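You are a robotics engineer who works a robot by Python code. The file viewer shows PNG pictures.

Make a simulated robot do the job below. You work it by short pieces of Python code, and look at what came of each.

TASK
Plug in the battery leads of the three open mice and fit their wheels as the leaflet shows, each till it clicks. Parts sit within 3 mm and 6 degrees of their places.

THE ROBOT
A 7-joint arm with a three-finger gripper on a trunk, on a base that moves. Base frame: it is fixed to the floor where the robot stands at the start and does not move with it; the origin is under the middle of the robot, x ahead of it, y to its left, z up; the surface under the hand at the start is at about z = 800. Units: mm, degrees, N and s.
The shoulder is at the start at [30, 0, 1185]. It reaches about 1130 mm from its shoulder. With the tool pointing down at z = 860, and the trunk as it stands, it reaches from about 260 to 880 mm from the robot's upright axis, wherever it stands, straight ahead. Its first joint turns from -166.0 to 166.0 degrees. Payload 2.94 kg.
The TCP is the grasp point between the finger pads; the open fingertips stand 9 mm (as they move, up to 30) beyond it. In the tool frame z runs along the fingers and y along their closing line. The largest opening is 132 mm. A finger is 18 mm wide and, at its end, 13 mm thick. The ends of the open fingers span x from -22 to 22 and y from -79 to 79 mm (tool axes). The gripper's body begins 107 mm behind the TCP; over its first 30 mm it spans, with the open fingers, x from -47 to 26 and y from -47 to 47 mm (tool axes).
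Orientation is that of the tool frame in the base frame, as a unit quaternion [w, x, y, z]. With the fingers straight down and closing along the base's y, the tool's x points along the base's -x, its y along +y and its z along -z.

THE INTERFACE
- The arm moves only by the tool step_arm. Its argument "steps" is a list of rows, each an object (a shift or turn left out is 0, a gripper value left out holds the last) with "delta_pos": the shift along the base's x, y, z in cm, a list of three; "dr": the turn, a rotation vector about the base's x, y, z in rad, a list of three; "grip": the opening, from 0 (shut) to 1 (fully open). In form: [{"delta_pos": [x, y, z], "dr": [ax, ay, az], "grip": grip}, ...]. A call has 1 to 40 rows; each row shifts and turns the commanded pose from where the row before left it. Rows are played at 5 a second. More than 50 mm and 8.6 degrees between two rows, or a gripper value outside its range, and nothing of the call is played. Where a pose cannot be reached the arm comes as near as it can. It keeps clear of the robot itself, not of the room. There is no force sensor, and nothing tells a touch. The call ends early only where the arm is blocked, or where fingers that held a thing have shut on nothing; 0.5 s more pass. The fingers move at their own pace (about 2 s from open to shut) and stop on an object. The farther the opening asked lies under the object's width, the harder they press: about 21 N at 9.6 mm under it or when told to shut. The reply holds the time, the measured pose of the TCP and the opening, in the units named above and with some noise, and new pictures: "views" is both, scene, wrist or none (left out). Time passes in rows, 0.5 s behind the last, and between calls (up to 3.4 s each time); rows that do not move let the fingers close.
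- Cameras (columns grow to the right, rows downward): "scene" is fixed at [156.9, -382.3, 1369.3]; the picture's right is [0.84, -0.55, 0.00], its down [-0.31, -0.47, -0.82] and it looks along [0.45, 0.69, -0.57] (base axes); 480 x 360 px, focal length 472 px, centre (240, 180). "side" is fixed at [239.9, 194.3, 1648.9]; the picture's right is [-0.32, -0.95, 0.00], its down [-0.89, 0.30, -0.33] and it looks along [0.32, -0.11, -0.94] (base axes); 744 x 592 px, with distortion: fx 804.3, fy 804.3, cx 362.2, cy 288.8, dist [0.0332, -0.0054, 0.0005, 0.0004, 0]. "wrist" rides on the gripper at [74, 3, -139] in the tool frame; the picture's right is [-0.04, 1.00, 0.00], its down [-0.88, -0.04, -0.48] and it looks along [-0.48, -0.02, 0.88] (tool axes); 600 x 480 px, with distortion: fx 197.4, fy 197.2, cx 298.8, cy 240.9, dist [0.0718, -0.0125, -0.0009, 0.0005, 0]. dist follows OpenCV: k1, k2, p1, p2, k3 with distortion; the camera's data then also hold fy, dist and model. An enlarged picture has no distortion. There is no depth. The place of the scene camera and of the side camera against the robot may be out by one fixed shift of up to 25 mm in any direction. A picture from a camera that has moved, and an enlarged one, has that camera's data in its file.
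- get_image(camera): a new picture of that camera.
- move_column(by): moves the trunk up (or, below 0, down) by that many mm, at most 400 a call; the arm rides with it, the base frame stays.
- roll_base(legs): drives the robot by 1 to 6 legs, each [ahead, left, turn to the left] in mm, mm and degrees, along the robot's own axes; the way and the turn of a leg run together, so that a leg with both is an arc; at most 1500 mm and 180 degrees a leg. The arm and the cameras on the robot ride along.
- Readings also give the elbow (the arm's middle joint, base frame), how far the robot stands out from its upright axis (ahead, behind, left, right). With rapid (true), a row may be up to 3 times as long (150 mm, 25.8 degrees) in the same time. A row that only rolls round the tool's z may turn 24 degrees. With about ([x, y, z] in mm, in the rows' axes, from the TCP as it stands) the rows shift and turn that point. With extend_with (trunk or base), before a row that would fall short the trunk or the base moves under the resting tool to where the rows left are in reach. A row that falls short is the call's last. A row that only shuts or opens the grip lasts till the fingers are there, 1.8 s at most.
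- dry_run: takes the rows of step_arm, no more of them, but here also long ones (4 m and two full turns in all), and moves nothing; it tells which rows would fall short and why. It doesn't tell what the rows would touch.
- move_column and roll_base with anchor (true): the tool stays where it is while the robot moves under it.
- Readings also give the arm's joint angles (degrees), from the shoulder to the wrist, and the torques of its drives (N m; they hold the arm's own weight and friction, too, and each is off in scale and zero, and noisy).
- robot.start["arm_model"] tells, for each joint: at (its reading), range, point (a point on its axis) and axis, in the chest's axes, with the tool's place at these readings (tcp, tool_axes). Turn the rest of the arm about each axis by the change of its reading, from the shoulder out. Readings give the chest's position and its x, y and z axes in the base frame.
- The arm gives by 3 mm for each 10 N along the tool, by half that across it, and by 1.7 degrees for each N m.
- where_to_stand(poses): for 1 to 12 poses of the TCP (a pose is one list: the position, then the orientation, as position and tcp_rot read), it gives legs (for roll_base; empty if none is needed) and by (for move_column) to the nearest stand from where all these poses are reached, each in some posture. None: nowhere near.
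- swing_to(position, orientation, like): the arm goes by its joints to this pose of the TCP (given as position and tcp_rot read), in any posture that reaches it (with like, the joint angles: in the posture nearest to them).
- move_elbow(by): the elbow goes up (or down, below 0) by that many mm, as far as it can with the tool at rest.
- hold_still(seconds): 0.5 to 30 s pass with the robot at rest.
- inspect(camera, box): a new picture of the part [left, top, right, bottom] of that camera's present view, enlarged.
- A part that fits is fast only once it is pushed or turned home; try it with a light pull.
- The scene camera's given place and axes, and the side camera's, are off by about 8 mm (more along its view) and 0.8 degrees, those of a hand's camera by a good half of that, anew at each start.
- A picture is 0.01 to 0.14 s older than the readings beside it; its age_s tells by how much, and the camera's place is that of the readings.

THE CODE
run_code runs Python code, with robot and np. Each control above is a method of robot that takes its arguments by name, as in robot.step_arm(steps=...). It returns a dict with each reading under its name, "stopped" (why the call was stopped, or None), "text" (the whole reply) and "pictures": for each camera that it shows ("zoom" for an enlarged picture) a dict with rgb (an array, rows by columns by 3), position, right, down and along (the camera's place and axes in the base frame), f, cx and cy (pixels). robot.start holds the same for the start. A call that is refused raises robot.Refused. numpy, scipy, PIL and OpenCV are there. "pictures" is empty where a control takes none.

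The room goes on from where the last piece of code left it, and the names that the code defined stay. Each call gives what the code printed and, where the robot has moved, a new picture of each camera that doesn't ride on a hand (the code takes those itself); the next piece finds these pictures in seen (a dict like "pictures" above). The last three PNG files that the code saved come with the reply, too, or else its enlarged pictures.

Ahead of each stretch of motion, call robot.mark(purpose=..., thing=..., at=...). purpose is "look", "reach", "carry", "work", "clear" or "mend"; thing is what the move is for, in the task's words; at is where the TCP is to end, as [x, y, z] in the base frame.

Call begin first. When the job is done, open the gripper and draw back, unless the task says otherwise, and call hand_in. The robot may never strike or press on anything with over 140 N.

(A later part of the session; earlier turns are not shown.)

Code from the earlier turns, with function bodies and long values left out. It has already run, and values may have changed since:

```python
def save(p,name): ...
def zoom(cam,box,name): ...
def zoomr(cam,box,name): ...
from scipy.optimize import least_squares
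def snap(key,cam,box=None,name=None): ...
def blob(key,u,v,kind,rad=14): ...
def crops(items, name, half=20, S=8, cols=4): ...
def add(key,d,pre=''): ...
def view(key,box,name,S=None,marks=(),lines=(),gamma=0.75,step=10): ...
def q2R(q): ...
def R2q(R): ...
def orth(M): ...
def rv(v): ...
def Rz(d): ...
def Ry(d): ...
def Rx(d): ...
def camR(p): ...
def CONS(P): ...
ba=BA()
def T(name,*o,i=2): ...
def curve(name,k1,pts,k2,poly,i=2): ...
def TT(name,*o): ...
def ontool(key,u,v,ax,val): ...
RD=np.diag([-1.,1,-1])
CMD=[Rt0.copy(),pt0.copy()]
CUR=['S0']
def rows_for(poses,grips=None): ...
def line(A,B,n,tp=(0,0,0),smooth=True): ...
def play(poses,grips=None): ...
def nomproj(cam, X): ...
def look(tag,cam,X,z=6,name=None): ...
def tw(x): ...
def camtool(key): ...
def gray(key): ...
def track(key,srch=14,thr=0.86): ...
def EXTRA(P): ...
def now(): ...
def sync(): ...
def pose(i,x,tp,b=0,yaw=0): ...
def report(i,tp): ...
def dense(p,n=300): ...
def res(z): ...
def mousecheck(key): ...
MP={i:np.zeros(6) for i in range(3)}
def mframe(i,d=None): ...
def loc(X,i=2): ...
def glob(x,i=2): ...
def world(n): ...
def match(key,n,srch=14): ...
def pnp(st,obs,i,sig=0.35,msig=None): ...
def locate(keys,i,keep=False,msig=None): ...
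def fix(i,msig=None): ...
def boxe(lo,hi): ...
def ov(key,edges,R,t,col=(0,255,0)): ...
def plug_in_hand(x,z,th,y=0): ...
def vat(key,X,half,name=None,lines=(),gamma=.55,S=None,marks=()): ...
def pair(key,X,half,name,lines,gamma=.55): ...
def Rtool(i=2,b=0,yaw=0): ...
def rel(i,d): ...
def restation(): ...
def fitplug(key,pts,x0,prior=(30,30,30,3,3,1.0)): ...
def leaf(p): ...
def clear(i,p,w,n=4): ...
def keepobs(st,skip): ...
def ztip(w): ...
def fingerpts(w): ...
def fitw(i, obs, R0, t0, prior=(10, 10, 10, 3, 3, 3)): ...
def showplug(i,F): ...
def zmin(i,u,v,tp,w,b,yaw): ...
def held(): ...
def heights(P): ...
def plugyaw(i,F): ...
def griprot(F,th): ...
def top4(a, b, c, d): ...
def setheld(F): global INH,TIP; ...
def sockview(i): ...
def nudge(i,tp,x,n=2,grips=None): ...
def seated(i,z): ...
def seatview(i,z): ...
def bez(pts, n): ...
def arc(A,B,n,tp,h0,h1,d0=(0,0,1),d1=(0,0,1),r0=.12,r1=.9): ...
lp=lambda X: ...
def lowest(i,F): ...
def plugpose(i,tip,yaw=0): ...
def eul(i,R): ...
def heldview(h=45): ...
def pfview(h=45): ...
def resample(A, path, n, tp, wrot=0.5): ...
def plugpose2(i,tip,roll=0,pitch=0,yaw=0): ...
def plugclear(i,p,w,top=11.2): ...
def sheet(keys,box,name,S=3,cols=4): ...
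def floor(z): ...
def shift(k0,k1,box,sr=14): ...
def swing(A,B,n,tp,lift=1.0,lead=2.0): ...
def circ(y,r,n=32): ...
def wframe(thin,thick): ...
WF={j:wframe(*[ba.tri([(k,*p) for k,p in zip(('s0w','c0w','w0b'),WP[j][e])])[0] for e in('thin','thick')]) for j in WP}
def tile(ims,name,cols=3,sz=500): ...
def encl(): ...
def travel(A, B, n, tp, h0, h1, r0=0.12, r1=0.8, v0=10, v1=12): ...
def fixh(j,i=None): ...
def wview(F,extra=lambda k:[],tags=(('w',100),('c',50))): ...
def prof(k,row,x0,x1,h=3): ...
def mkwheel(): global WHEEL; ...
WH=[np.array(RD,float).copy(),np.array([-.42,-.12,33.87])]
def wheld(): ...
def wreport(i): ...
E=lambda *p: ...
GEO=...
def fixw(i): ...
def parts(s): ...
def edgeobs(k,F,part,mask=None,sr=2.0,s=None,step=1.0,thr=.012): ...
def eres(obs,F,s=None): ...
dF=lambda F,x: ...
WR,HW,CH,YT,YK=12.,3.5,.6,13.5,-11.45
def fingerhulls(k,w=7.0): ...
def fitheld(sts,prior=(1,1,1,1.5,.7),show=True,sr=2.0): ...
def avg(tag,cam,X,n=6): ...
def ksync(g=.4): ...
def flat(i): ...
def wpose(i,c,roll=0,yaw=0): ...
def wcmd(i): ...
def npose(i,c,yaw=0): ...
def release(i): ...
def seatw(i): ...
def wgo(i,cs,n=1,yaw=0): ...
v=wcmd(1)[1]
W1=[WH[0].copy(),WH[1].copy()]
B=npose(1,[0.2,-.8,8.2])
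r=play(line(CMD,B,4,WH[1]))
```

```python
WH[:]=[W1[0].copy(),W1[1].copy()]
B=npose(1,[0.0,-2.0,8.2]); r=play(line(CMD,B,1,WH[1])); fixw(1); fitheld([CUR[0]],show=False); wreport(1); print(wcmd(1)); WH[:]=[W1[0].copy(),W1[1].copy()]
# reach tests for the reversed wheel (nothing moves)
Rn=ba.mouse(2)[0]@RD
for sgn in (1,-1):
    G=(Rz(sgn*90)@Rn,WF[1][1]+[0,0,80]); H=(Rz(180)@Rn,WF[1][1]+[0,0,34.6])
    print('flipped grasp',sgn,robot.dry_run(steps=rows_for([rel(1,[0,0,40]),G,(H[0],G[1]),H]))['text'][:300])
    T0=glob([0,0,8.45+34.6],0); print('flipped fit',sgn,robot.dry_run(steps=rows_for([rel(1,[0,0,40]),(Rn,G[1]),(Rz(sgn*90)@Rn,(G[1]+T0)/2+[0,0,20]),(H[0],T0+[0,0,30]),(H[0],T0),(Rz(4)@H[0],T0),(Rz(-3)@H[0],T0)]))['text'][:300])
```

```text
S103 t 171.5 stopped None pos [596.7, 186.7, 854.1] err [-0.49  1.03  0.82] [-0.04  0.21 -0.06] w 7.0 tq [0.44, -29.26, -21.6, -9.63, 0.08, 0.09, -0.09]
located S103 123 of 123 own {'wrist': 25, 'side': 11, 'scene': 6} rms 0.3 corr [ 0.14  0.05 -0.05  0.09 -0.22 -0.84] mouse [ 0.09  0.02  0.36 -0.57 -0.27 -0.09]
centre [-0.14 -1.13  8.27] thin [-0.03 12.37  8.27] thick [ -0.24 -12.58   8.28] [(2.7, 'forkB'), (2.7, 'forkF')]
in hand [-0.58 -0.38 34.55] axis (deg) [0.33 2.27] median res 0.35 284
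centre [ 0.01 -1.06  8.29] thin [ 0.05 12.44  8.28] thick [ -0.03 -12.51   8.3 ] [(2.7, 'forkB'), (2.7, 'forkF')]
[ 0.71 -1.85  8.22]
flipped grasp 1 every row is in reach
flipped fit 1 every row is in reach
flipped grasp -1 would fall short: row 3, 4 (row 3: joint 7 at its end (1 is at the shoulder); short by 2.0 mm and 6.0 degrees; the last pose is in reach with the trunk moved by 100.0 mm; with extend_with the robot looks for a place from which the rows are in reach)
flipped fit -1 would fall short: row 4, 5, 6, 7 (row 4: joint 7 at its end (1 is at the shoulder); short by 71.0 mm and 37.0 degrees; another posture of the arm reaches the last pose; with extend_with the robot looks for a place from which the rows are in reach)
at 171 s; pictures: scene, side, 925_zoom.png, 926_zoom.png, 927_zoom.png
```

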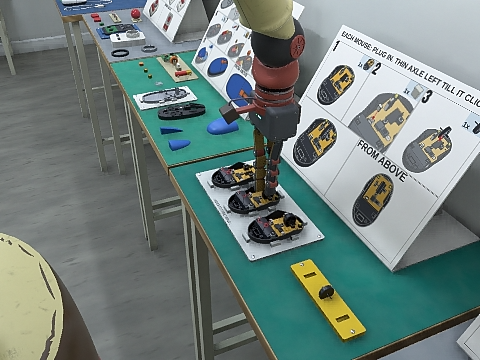

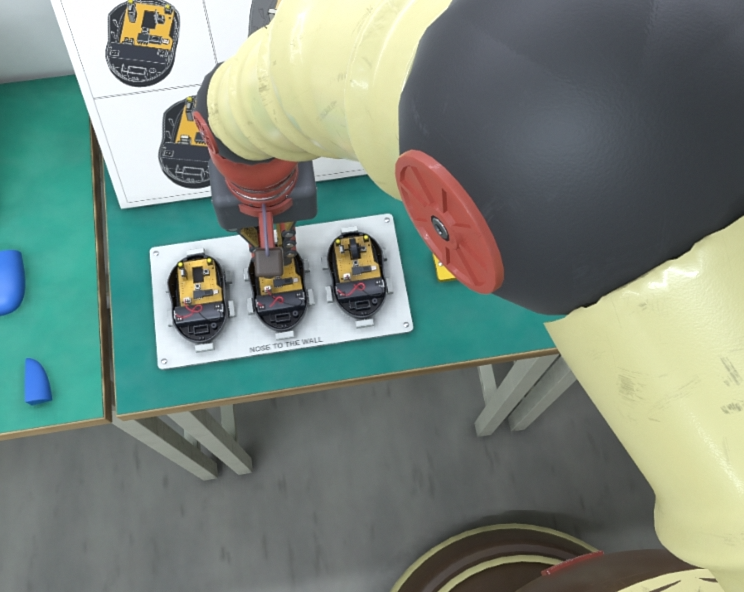

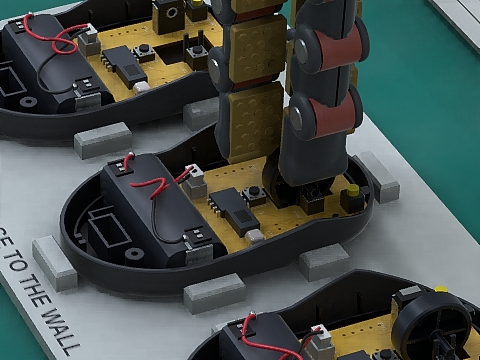

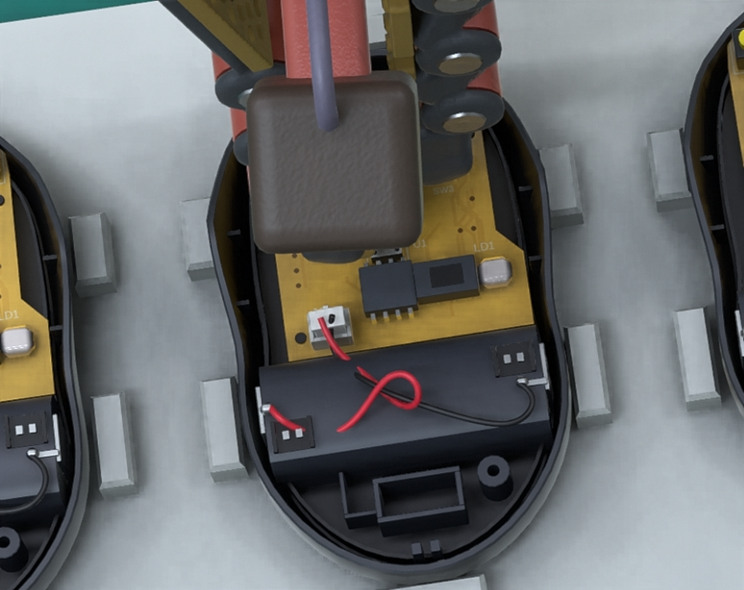

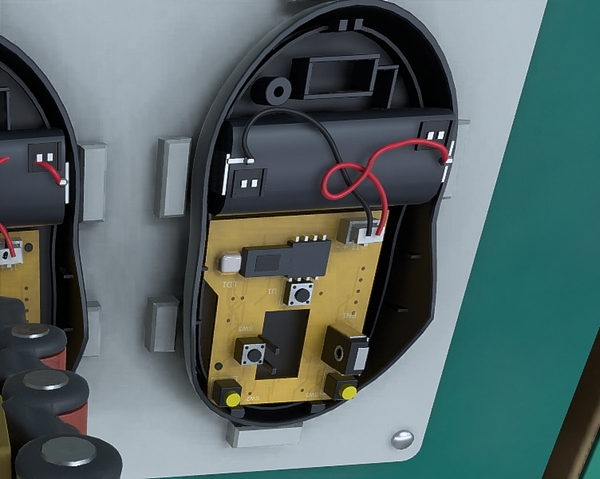

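```python
def fitseat(i,keys,nm=None):
    F=seatw(i)
    for it in range(3):
        O=[o for kk in keys for part in('body','thin','thick') for o in edgeobs(kk,F,part,sr=1.75,step=2 if part=='body' else 1,thr=.04)]
        rr=least_squares(lambda x:eres(O,dF(F,x)),np.zeros(5),loss='cauchy',f_scale=.3); F=dF(F,rr.x)
    print('m%d'%i,'centre',loc(F[1],i),'thin',loc(F[1]+YT*F[0][:,1],i),'thick',loc(F[1]+YK*F[0][:,1],i),len(O),round(float(np.median(abs(rr.fun))),2))
    if nm:
        hs=[1.25*np.linalg.norm(ba.proj(kk,F[1]+12*F[0][:,0])-ba.proj(kk,F[1]))+8 for kk in keys]
        tile([vat(kk,F[1],h,None,(),.55,S=250/h) for kk,h in zip(keys,hs)]+[vat(kk,F[1],h,None,ov(kk,WHEEL,*F),.55,S=250/h) for kk,h in zip(keys,hs)],nm,len(keys))
    return F
k=CUR[0]; kw=look('q1','wrist',glob([-10,0,8],2),6); kc=look('q2','scene',glob([-20,0,8],2),6)
locate([k+t for t in('w','w1','w2','w3','w4','c','s')]+[kw,kc],2)
fitseat(2,[kw,kc,'S93sm'],'a.png')
print({n:v for n,v in ba.P.items() if n.startswith('L') and any(s in n for s in('s3','enc','hole','sc'))})
```

```text
located S103 149 of 149 own {'wrist': 42, 'side': 0, 'scene': 11} rms 0.31 corr [ 0.14  0.02 -0.05  0.07 -0.22 -0.84] mouse [-0.    0.02 -0.07  0.26 -0.7   0.03]
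m2 centre [-0.04  1.2   8.37] thin [-0.08 14.7   8.42] thick [ -0.01 -10.25   8.33] 588 0.25
{'L:s3': array([  0.01, -10.11,   6.27]), 'L:sc': array([-14.97,   1.22,   3.81]), 'L:hole': array([-0.  , 11.57,  8.45])}
at 171 s; pictures: a.png
```

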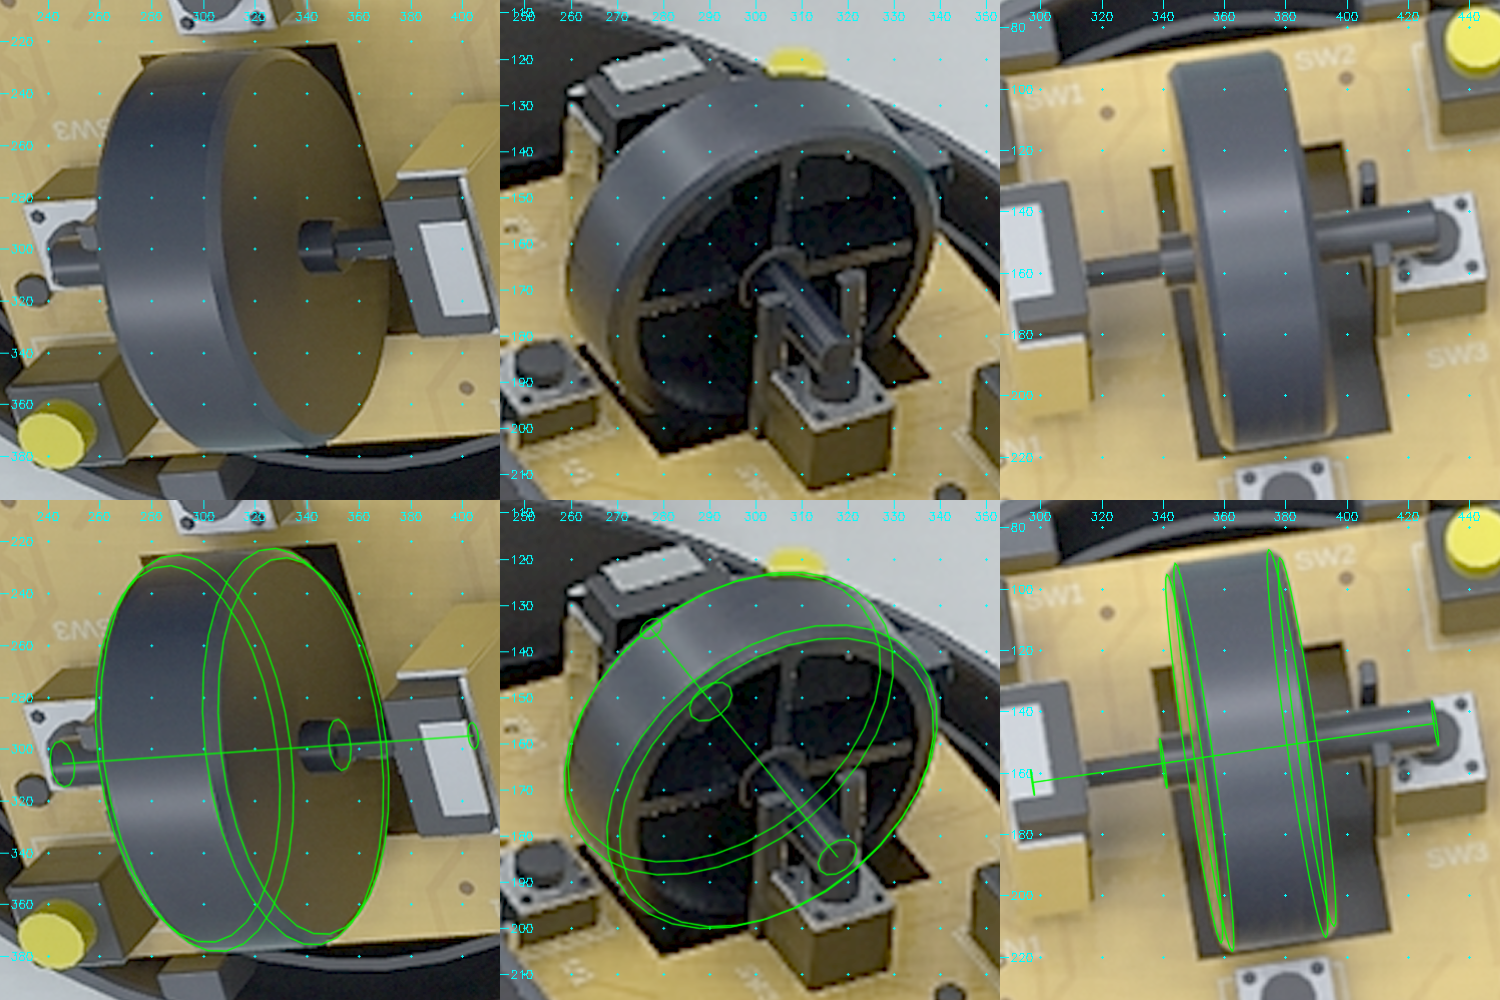

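```python
ksync([.5,.6,.4]); print(wcmd(1))
robot.mark(purpose='mend',thing='wheel of the middle mouse: lift clear and press home again',at=npose(1,[0,2.8,8.45])[1].tolist())
c=wgo(1,[[-.05,-2.5,8.45],[-.05,-2.6,9.2],[-.05,-2.4,11.0]],1)
print('distance from seat',np.linalg.norm(c-[0,1.2,8.4]))
wview(wheld(),lambda k:ov(k,GEO,*mframe(1),(255,0,255)))
```

```text
[ 0.21 -1.46  8.19]
S104 t 172.5 stopped None pos [595.8, 185.9, 857.1] err [-0.72  0.61  1.02] [-0.3  -0.12  0.04] w 7.0 tq [0.71, -28.68, -22.67, -9.31, 0.12, 0.07, -0.11]
located S104 125 of 125 own {'wrist': 25, 'side': 11, 'scene': 4} rms 0.26 corr [ 0.04  0.03 -0.02 -0.05 -0.44 -0.35] mouse [ 0.08  0.09 -0.17 -0.73 -0.59 -0.02]
centre [-0.6  -1.9  11.73] thin [-0.73 11.6  11.65] thick [ -0.49 -13.35  11.79] [(6.2, 'forkB'), (6.2, 'forkF')]
aim [ 0.13 -1.81 11.  ] error [-0.73 -0.09  0.73]
distance from seat 4.586542984184991
at 173 s; pictures: scene, side, a.png, b.png
```

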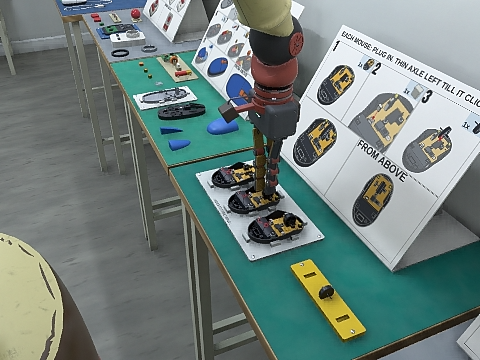

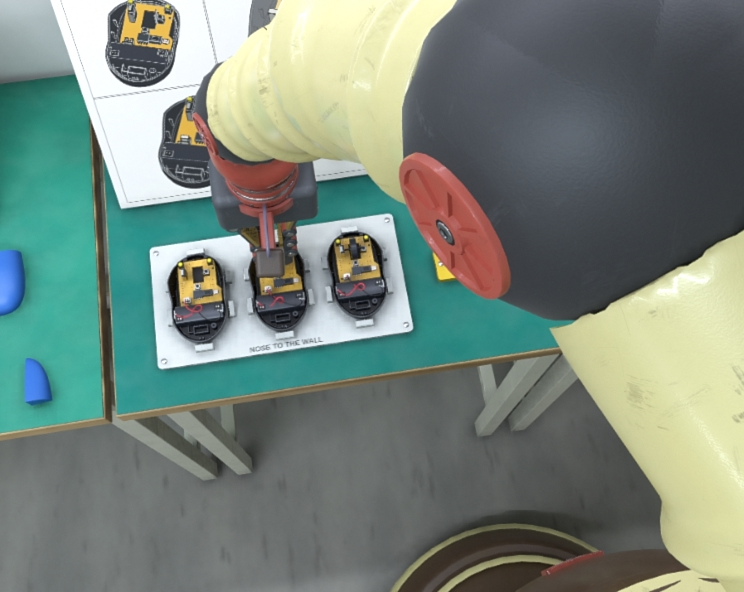

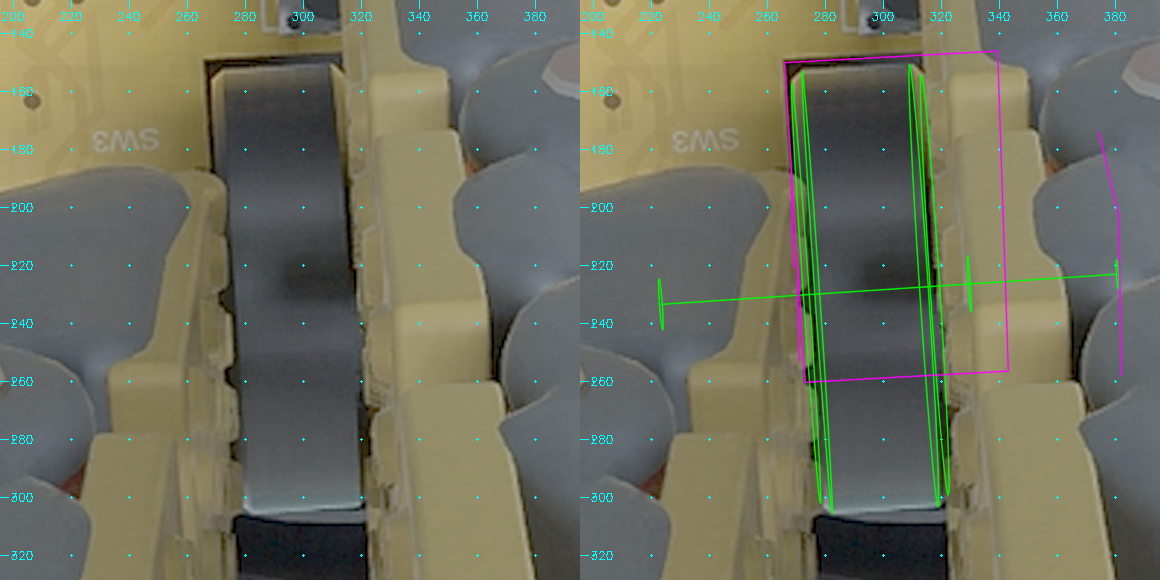

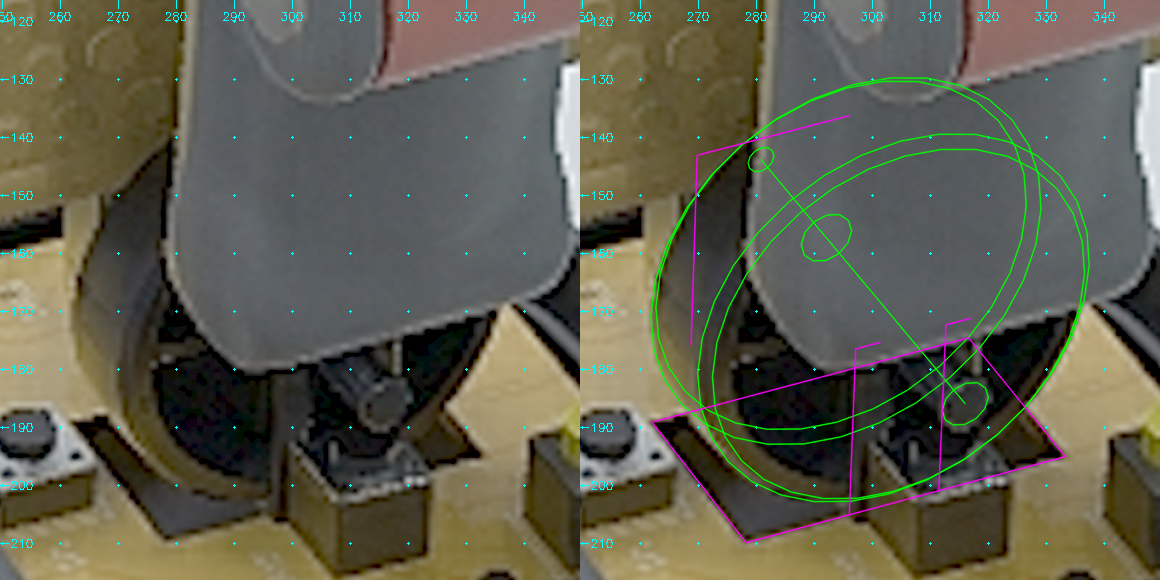

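```python
import inspect as _I
print(wcmd(1)); wreport(1); print(MP)
```

```text
[ 0.13 -1.81 11.  ]
centre [-0.6  -1.9  11.73] thin [-0.73 11.6  11.65] thick [ -0.49 -13.35  11.79] [(6.2, 'forkB'), (6.2, 'forkF')]
{0: array([-0.01,  0.04, -0.41, -0.04,  0.6 , -0.06]), 1: array([ 0.08,  0.09, -0.17, -0.73, -0.59, -0.02]), 2: array([-0.  ,  0.02, -0.07,  0.26, -0.7 ,  0.03])}
at 173 s; pictures: none, as the robot has not moved
```

```python
fixw(1); fitheld([CUR[0]],show=False); wreport(1); print(MP[1])
print(GEO.keys() if hasattr(GEO,'keys') else type(GEO))
wview(wheld())
```

```text
located S104 124 of 124 own {'wrist': 25, 'side': 11, 'scene': 4} rms 0.25 corr [ 0.04  0.04 -0.01 -0.03 -0.45 -0.38] mouse [ 0.07  0.08 -0.16 -0.72 -0.58 -0.03]
centre [-0.59 -1.91 11.71] thin [-0.72 11.59 11.63] thick [ -0.48 -13.36  11.77] [(6.1, 'forkB'), (6.2, 'forkF')]
in hand [-0.43 -0.41 34.65] axis (deg) [0.25 2.43] median res 0.26 295
centre [-0.59 -1.86 11.63] thin [-0.77 11.64 11.51] thick [ -0.44 -13.31  11.72] [(6.1, 'forkB'), (6.2, 'forkF')]
[ 0.07  0.08 -0.16 -0.72 -0.58 -0.03]
<class 'list'>
at 173 s; pictures: a.png, b.png
```

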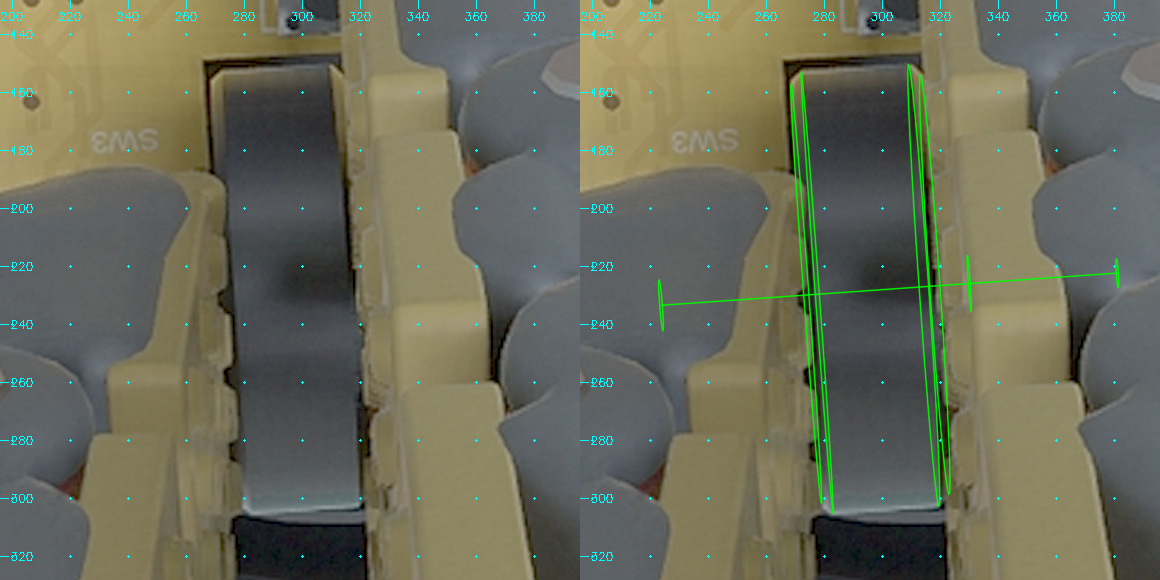

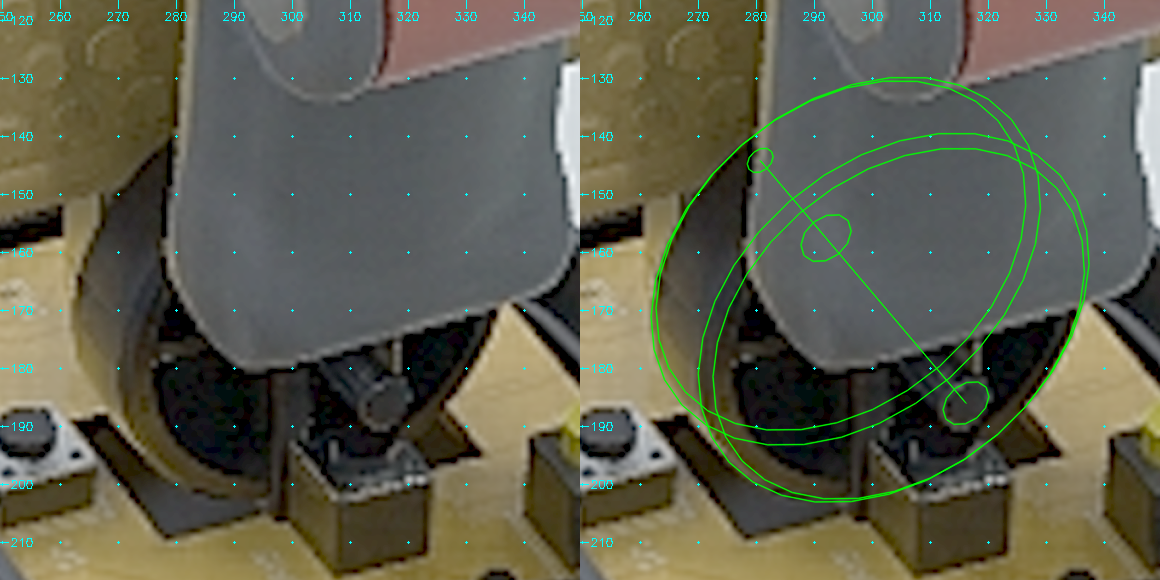

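```python
robot.mark(purpose='mend',thing='wheel of the middle mouse',at=wpose(1,[0,1.2,8.4])[1].tolist())
ksync(.4); print(wcmd(1))
c=wgo(1,[[-.1,-2.15,8.45]],2); wview(wheld())
```

```text
[-0.16 -1.81 11.18]
S105 t 173.4 stopped None pos [596.5, 185.6, 853.1] err [ 0.29  0.75 -0.51] [-0.02 -0.23  0.19] w 7.0 tq [-0.62, -30.2, -21.87, -7.85, -0.06, -0.03, 0.02]
located S105 120 of 120 own {'wrist': 24, 'side': 11, 'scene': 5} rms 0.26 corr [-0.05  0.    0.06  0.11 -0.62  0.52] mouse [ 0.07  0.03 -0.22 -0.61 -0.24 -0.02]
centre [ 0.3  -2.28  8.5 ] thin [ 0.23 11.22  8.48] thick [  0.36 -13.73   8.52] [(3.3, 'enc'), (3.6, 'forkB')]
aim [-0.21 -2.47  8.45] error [0.51 0.19 0.05]
at 173 s; pictures: scene, side, a.png, b.png
```

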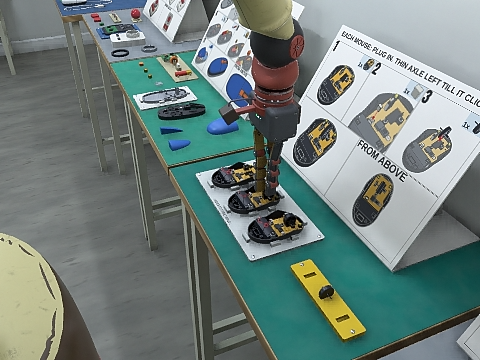

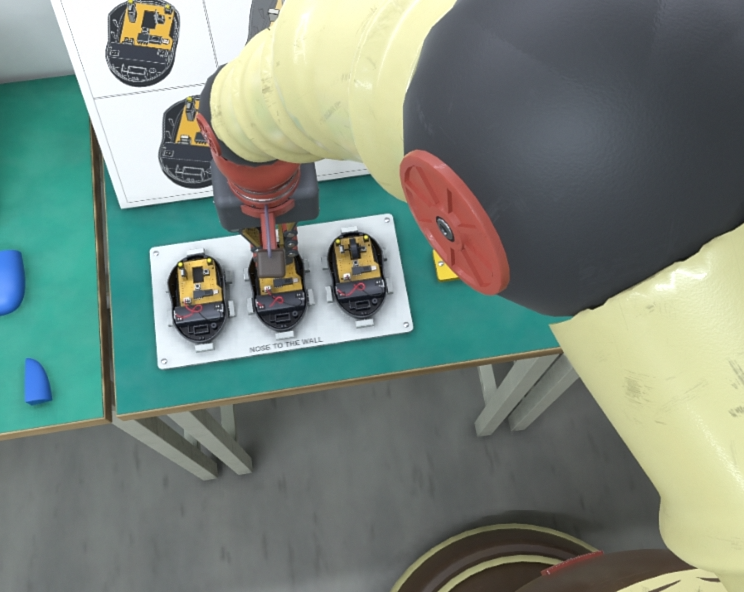

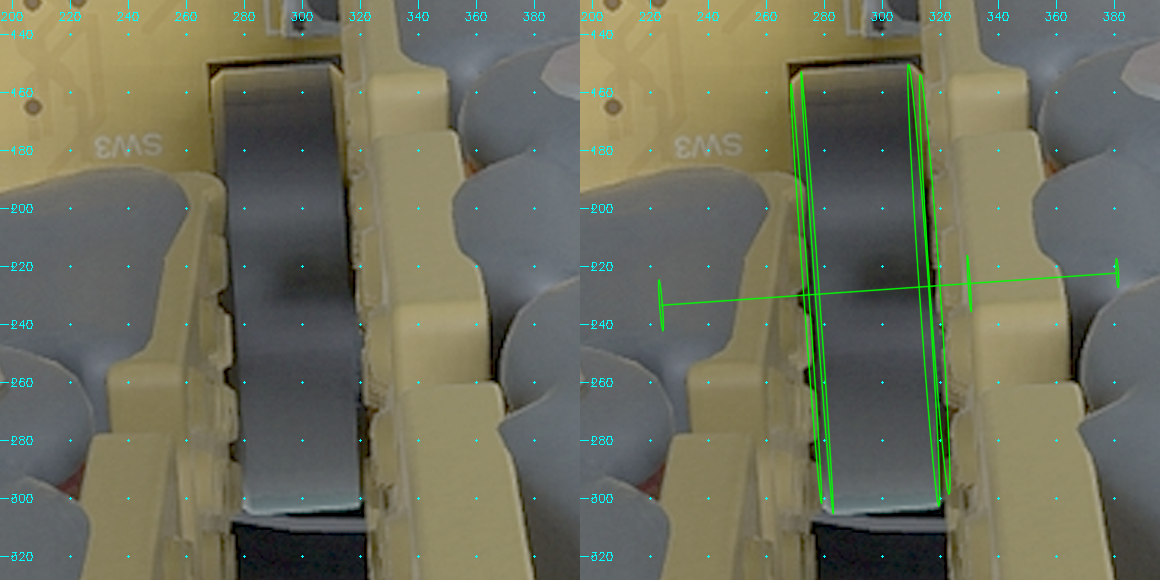

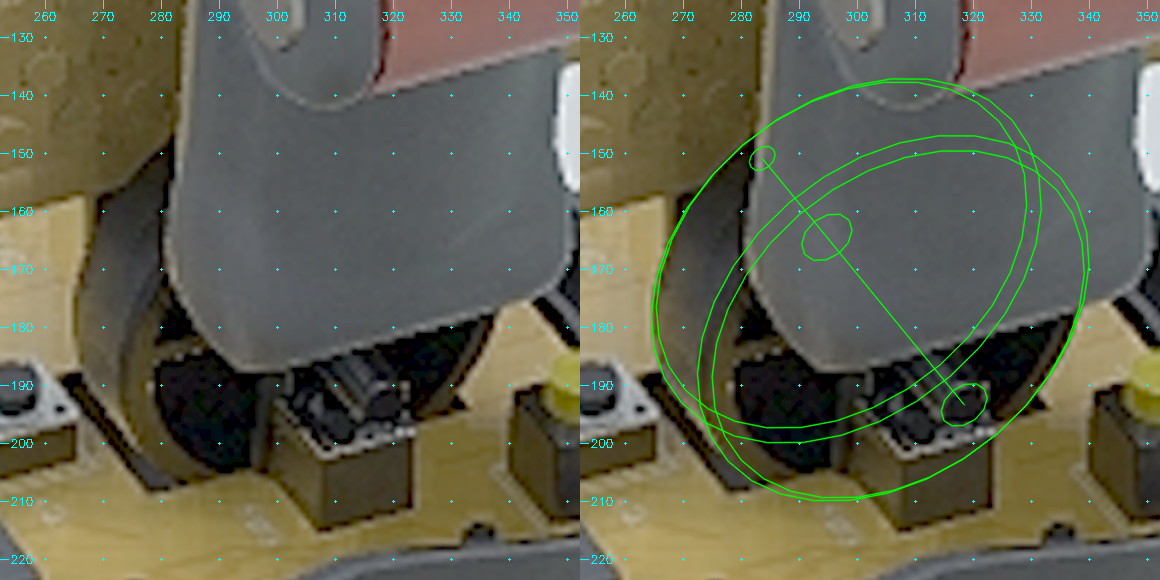

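```python
ksync(.4); print(wcmd(1))
c=wgo(1,[[-.05,2.6,8.42]],3,yaw=1.0); print(MP[1]); wview(wheld())
```

```text
[-0.   -2.39  8.46]
S106 t 174.4 stopped None pos [597.4, 190.4, 854.8] err [0.16 0.6  1.22] [ 0.02  0.33 -0.28] w 7.0 tq [0.08, -29.47, -22.69, -9.49, 0.18, -0.07, 0.01]
located S106 114 of 114 own {'wrist': 23, 'side': 11, 'scene': 6} rms 0.27 corr [ 0.01 -0.05  0.09 -0.5  -0.93 -0.75] mouse [-0.1  -0.17  1.35 -0.8   0.52  0.18]
centre [-0.25  0.61  8.62] thin [-0.07 14.11  8.64] thick [ -0.4  -10.84   8.6 ] [(2.0, 'enc'), (7.6, 'sw3')]
aim [0.18 1.02 8.42] error [-0.44 -0.41  0.2 ]
[-0.1  -0.17  1.35 -0.8   0.52  0.18]
at 174 s; pictures: scene, side, a.png, b.png
```

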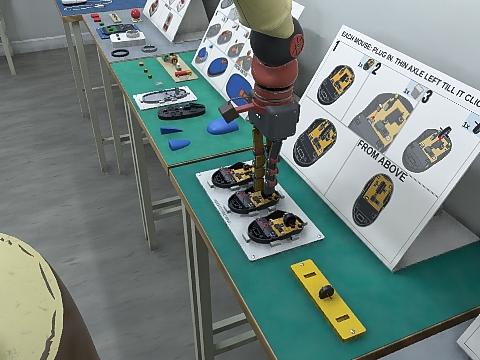

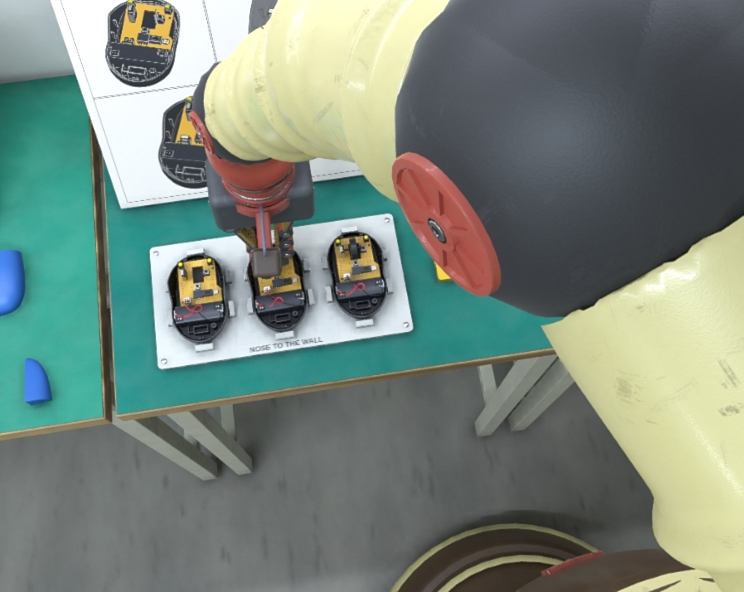

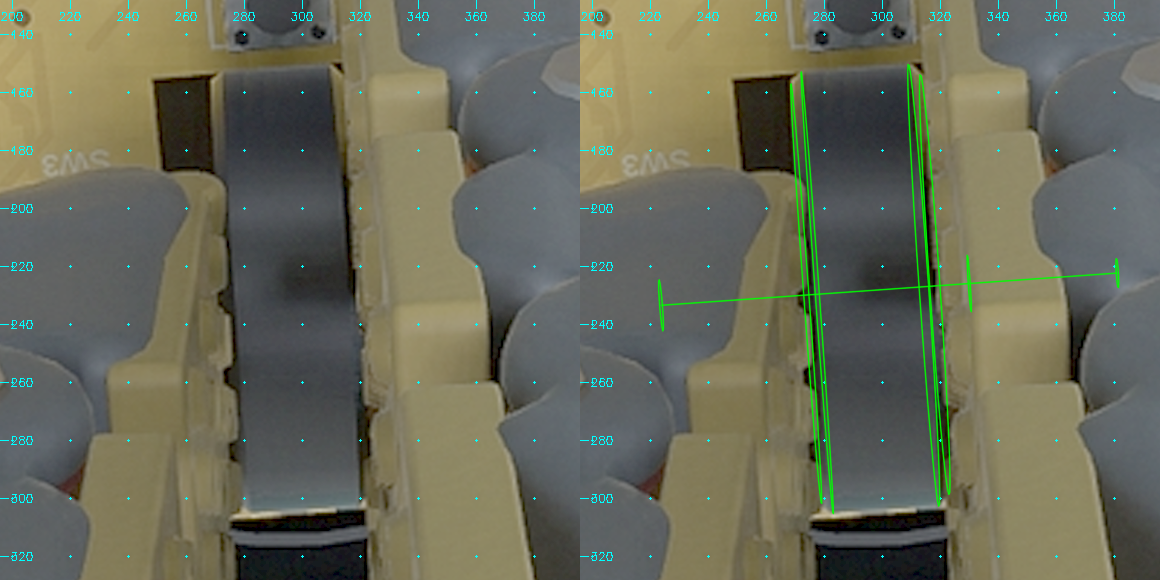

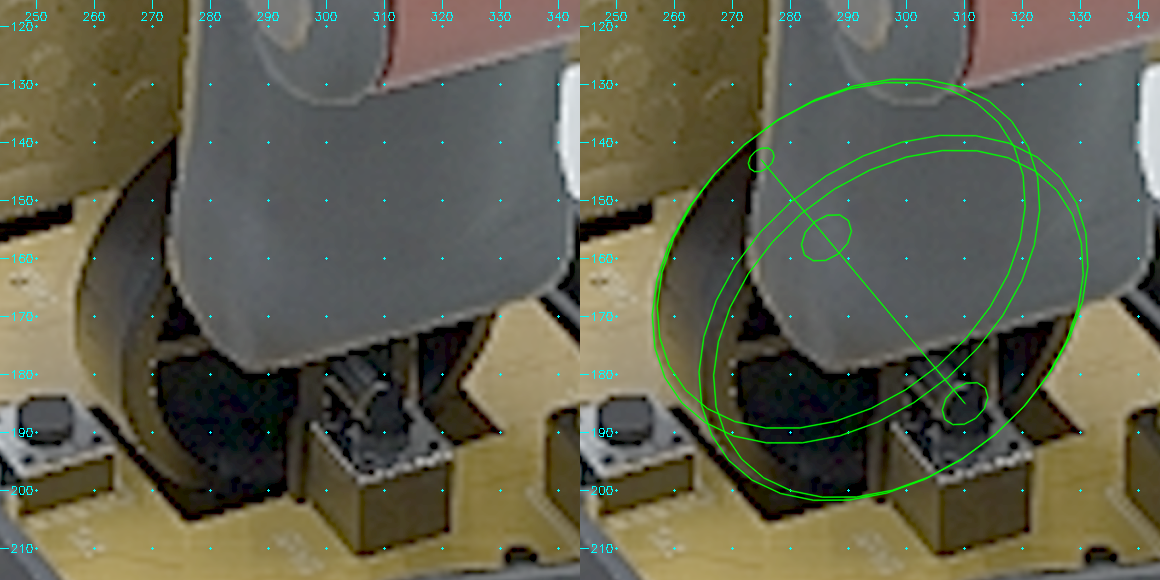

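```python
Rm,tm=ba.mouse(1); off=(flat(1)[1]-tm)@Rm; print('mouse origin offset',off)
B=npose(1,[off[0]-.05,6.2,8.1],2.5)
play(line((CMD[0].copy(),CMD[1].copy()),B,3,WH[1])); fixw(1); print('aim',wcmd(1),MP[1]); fitheld([CUR[0]]); wreport(1)
```

```text
mouse origin offset [-0.81  1.22  0.  ]
S107 t 175.2 stopped None pos [598.1, 190.2, 853.5] err [ 0.38 -3.52  0.24] [-0.46  0.21 -0.16] w 7.0 tq [-4.98, -29.43, -22.38, -9.52, 1.37, -0.57, 0.14]
located S107 123 of 123 own {'wrist': 22, 'side': 11, 'scene': 7} rms 0.3 corr [ 0.11  0.   -0.15 -0.68  0.54  0.53] mouse [-0.15 -0.22  2.98 -0.58  0.19  0.46]
centre [-0.03  1.22  8.29] thin [ 0.16 14.72  8.24] thick [ -0.19 -10.23   8.34] [(1.6, 'enc'), (2.6, 'forkB')]
aim [-0.01  4.45  8.1 ] [-0.15 -0.22  2.98 -0.58  0.19  0.46]
in hand [-0.49 -0.46 34.63] axis (deg) [0.21 2.57] median res 0.25 292
centre [0.03 1.17 8.31] thin [ 0.23 14.67  8.22] thick [ -0.14 -10.28   8.38] [(1.6, 'enc'), (2.6, 'forkB')]
at 175 s; pictures: scene, side, a.png, b.png
```

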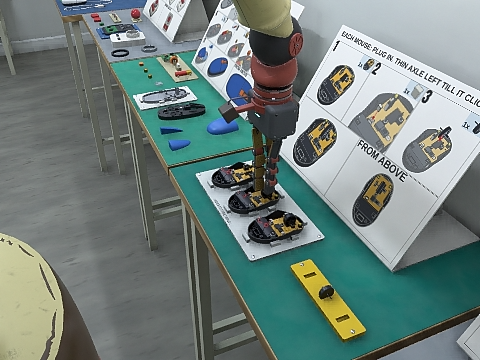

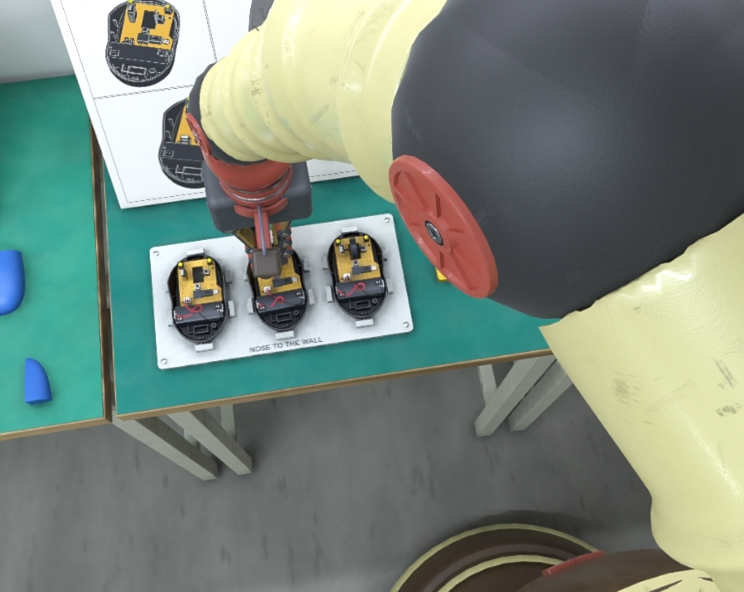

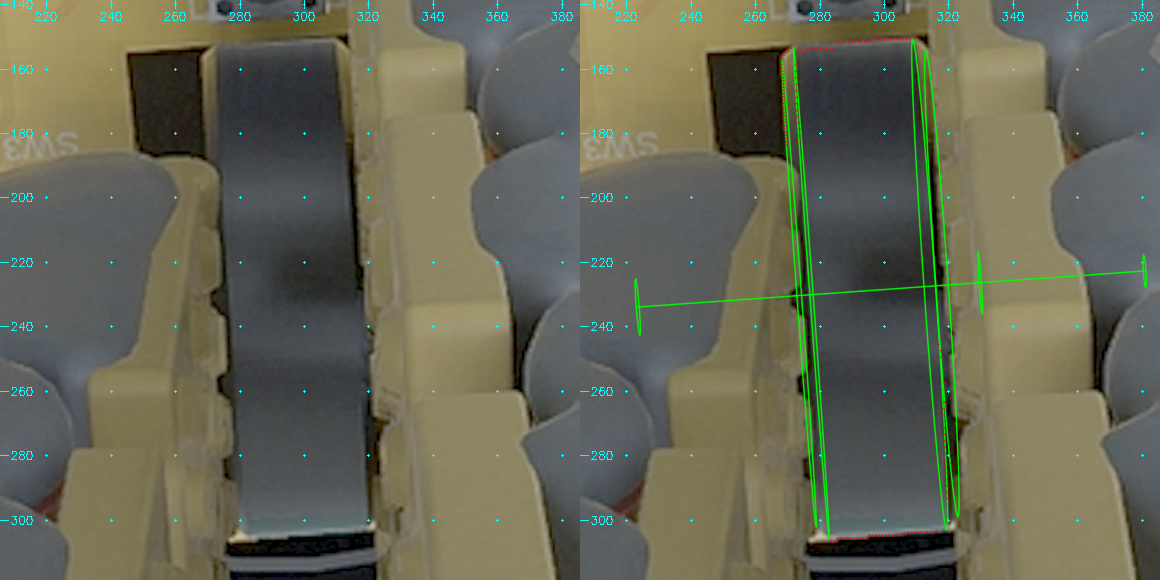

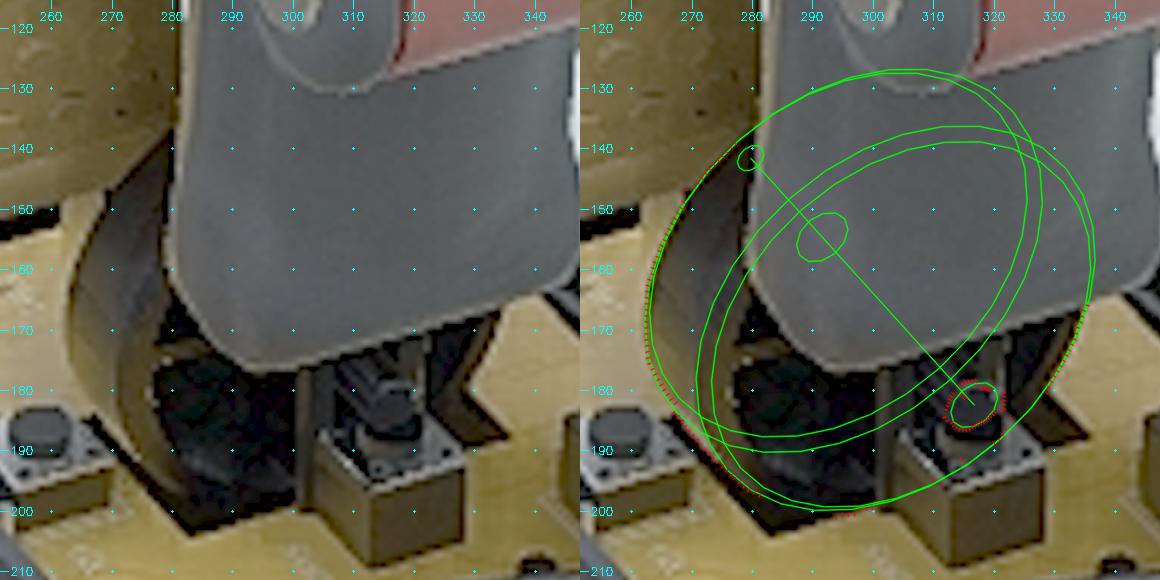

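```python
B=npose(1,[-.75,8.0,7.9],2.8)
play(line((CMD[0].copy(),CMD[1].copy()),B,1,WH[1])); fixw(1); print('aim',wcmd(1),MP[1]); fitheld([CUR[0]],show=False); wreport(1)
```

```text
S108 t 175.6 stopped None pos [598.4, 190.7, 853.9] err [ 0.33 -4.74  0.86] [-0.6   0.33 -0.38] w 7.0 tq [-6.68, -28.75, -22.02, -10.4, 2.07, -1.04, 0.07]
located S108 121 of 121 own {'wrist': 23, 'side': 13, 'scene': 5} rms 0.34 corr [-0.06 -0.06 -0.03 -0.59  0.54  0.4 ] mouse [-0.91 -0.07  3.67 -0.3   0.05  0.82]
centre [0.06 1.29 8.32] thin [ 0.36 14.79  8.37] thick [ -0.2  -10.15   8.27] [(1.7, 'enc'), (2.5, 'forkB')]
aim [0.   6.04 7.9 ] [-0.91 -0.07  3.67 -0.3   0.05  0.82]
in hand [-0.44 -0.6  34.58] axis (deg) [0.36 3.15] median res 0.25 296
centre [0.01 1.16 8.35] thin [ 0.28 14.65  8.27] thick [ -0.22 -10.29   8.42] [(1.7, 'enc'), (2.5, 'forkB')]
at 176 s; pictures: scene, side, 983_zoom.png, 984_zoom.png, 985_zoom.png
```

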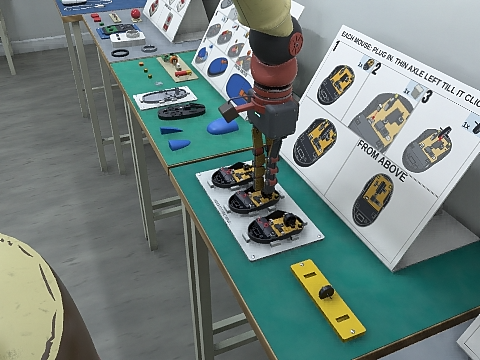

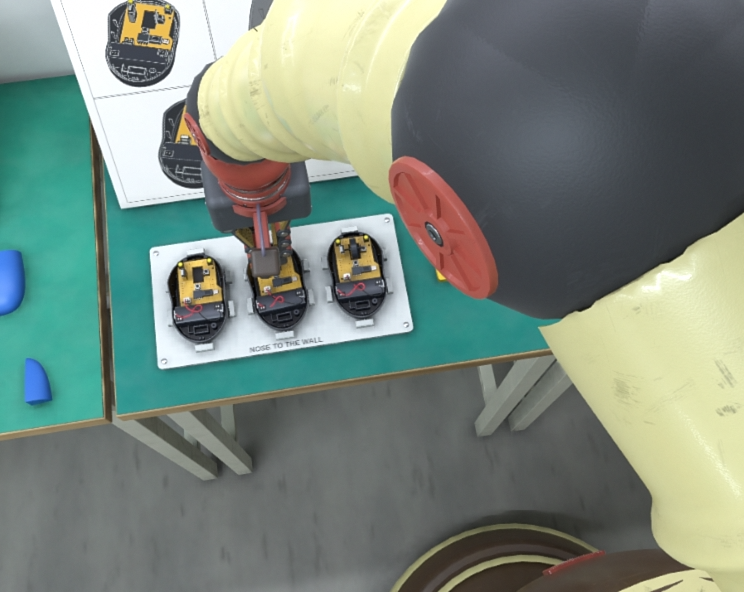

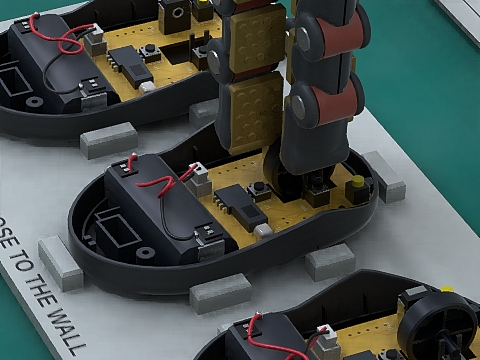

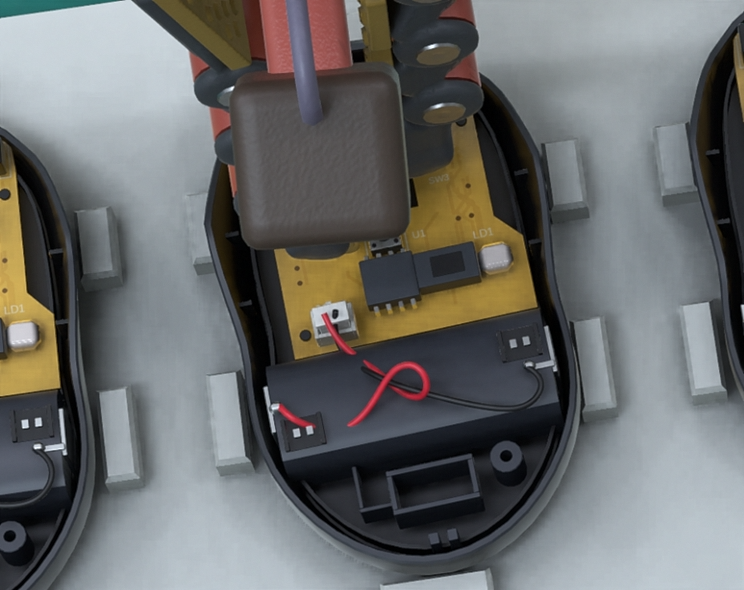

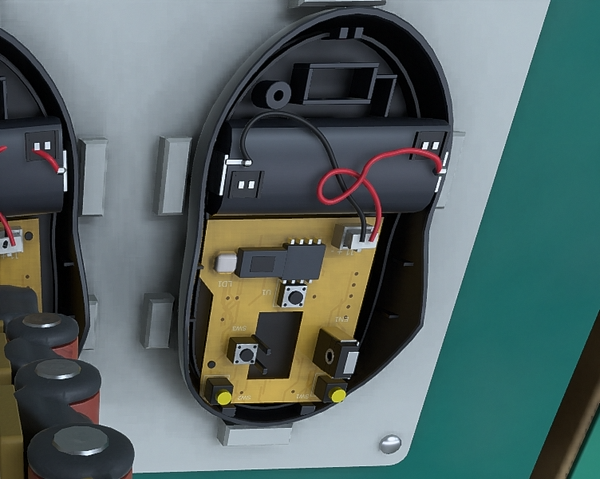

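```python
ax=np.array([np.radians(.25),1,np.radians(2.5)]); ax/=np.linalg.norm(ax)
w=np.cross(WH[0][:,1],ax); WH[0]=rv(w)@WH[0]; WH[1]=np.array([-.44,-.41,34.62])
B=npose(1,[0.0,-.5,8.2]); robot.mark(purpose='work',thing='wheel of the middle mouse',at=B[1].tolist())
play(line((CMD[0].copy(),CMD[1].copy()),B,4,WH[1])); fixw(1); print('aim',wcmd(1),MP[1],(flat(1)[1]-ba.mouse(1)[1])@ba.mouse(1)[0]); fitheld([CUR[0]]); wreport(1)
```

```text
S109 t 176.6 stopped None pos [598.7, 189.1, 854.4] err [1.3  2.14 1.07] [ 0.07  0.35 -0.3 ] w 7.0 tq [0.36, -29.62, -21.41, -7.83, -0.04, 0.09, 0.04]
located S109 120 of 120 own {'wrist': 22, 'side': 12, 'scene': 4} rms 0.28 corr [ 0.08 -0.06  0.15 -1.09 -0.52 -0.95] mouse [ 0.03  0.06  0.12 -0.25 -0.18  0.01]
centre [0.   1.32 8.33] thin [ 0.06 14.82  8.35] thick [ -0.05 -10.13   8.32] [(1.7, 'enc'), (2.5, 'forkB')]
aim [ 0.25 -0.38  8.2 ] [ 0.03  0.06  0.12 -0.25 -0.18  0.01] [-0.25 -0.12  0.  ]
in hand [-0.47 -0.53 34.7 ] axis (deg) [0.63 3.12] median res 0.25 293
centre [0.03 1.2  8.25] thin [ 0.   14.7   8.12] thick [  0.05 -10.25   8.36] [(1.7, 'enc'), (2.5, 'forkB')]
at 177 s; pictures: scene, side, a.png, b.png
```

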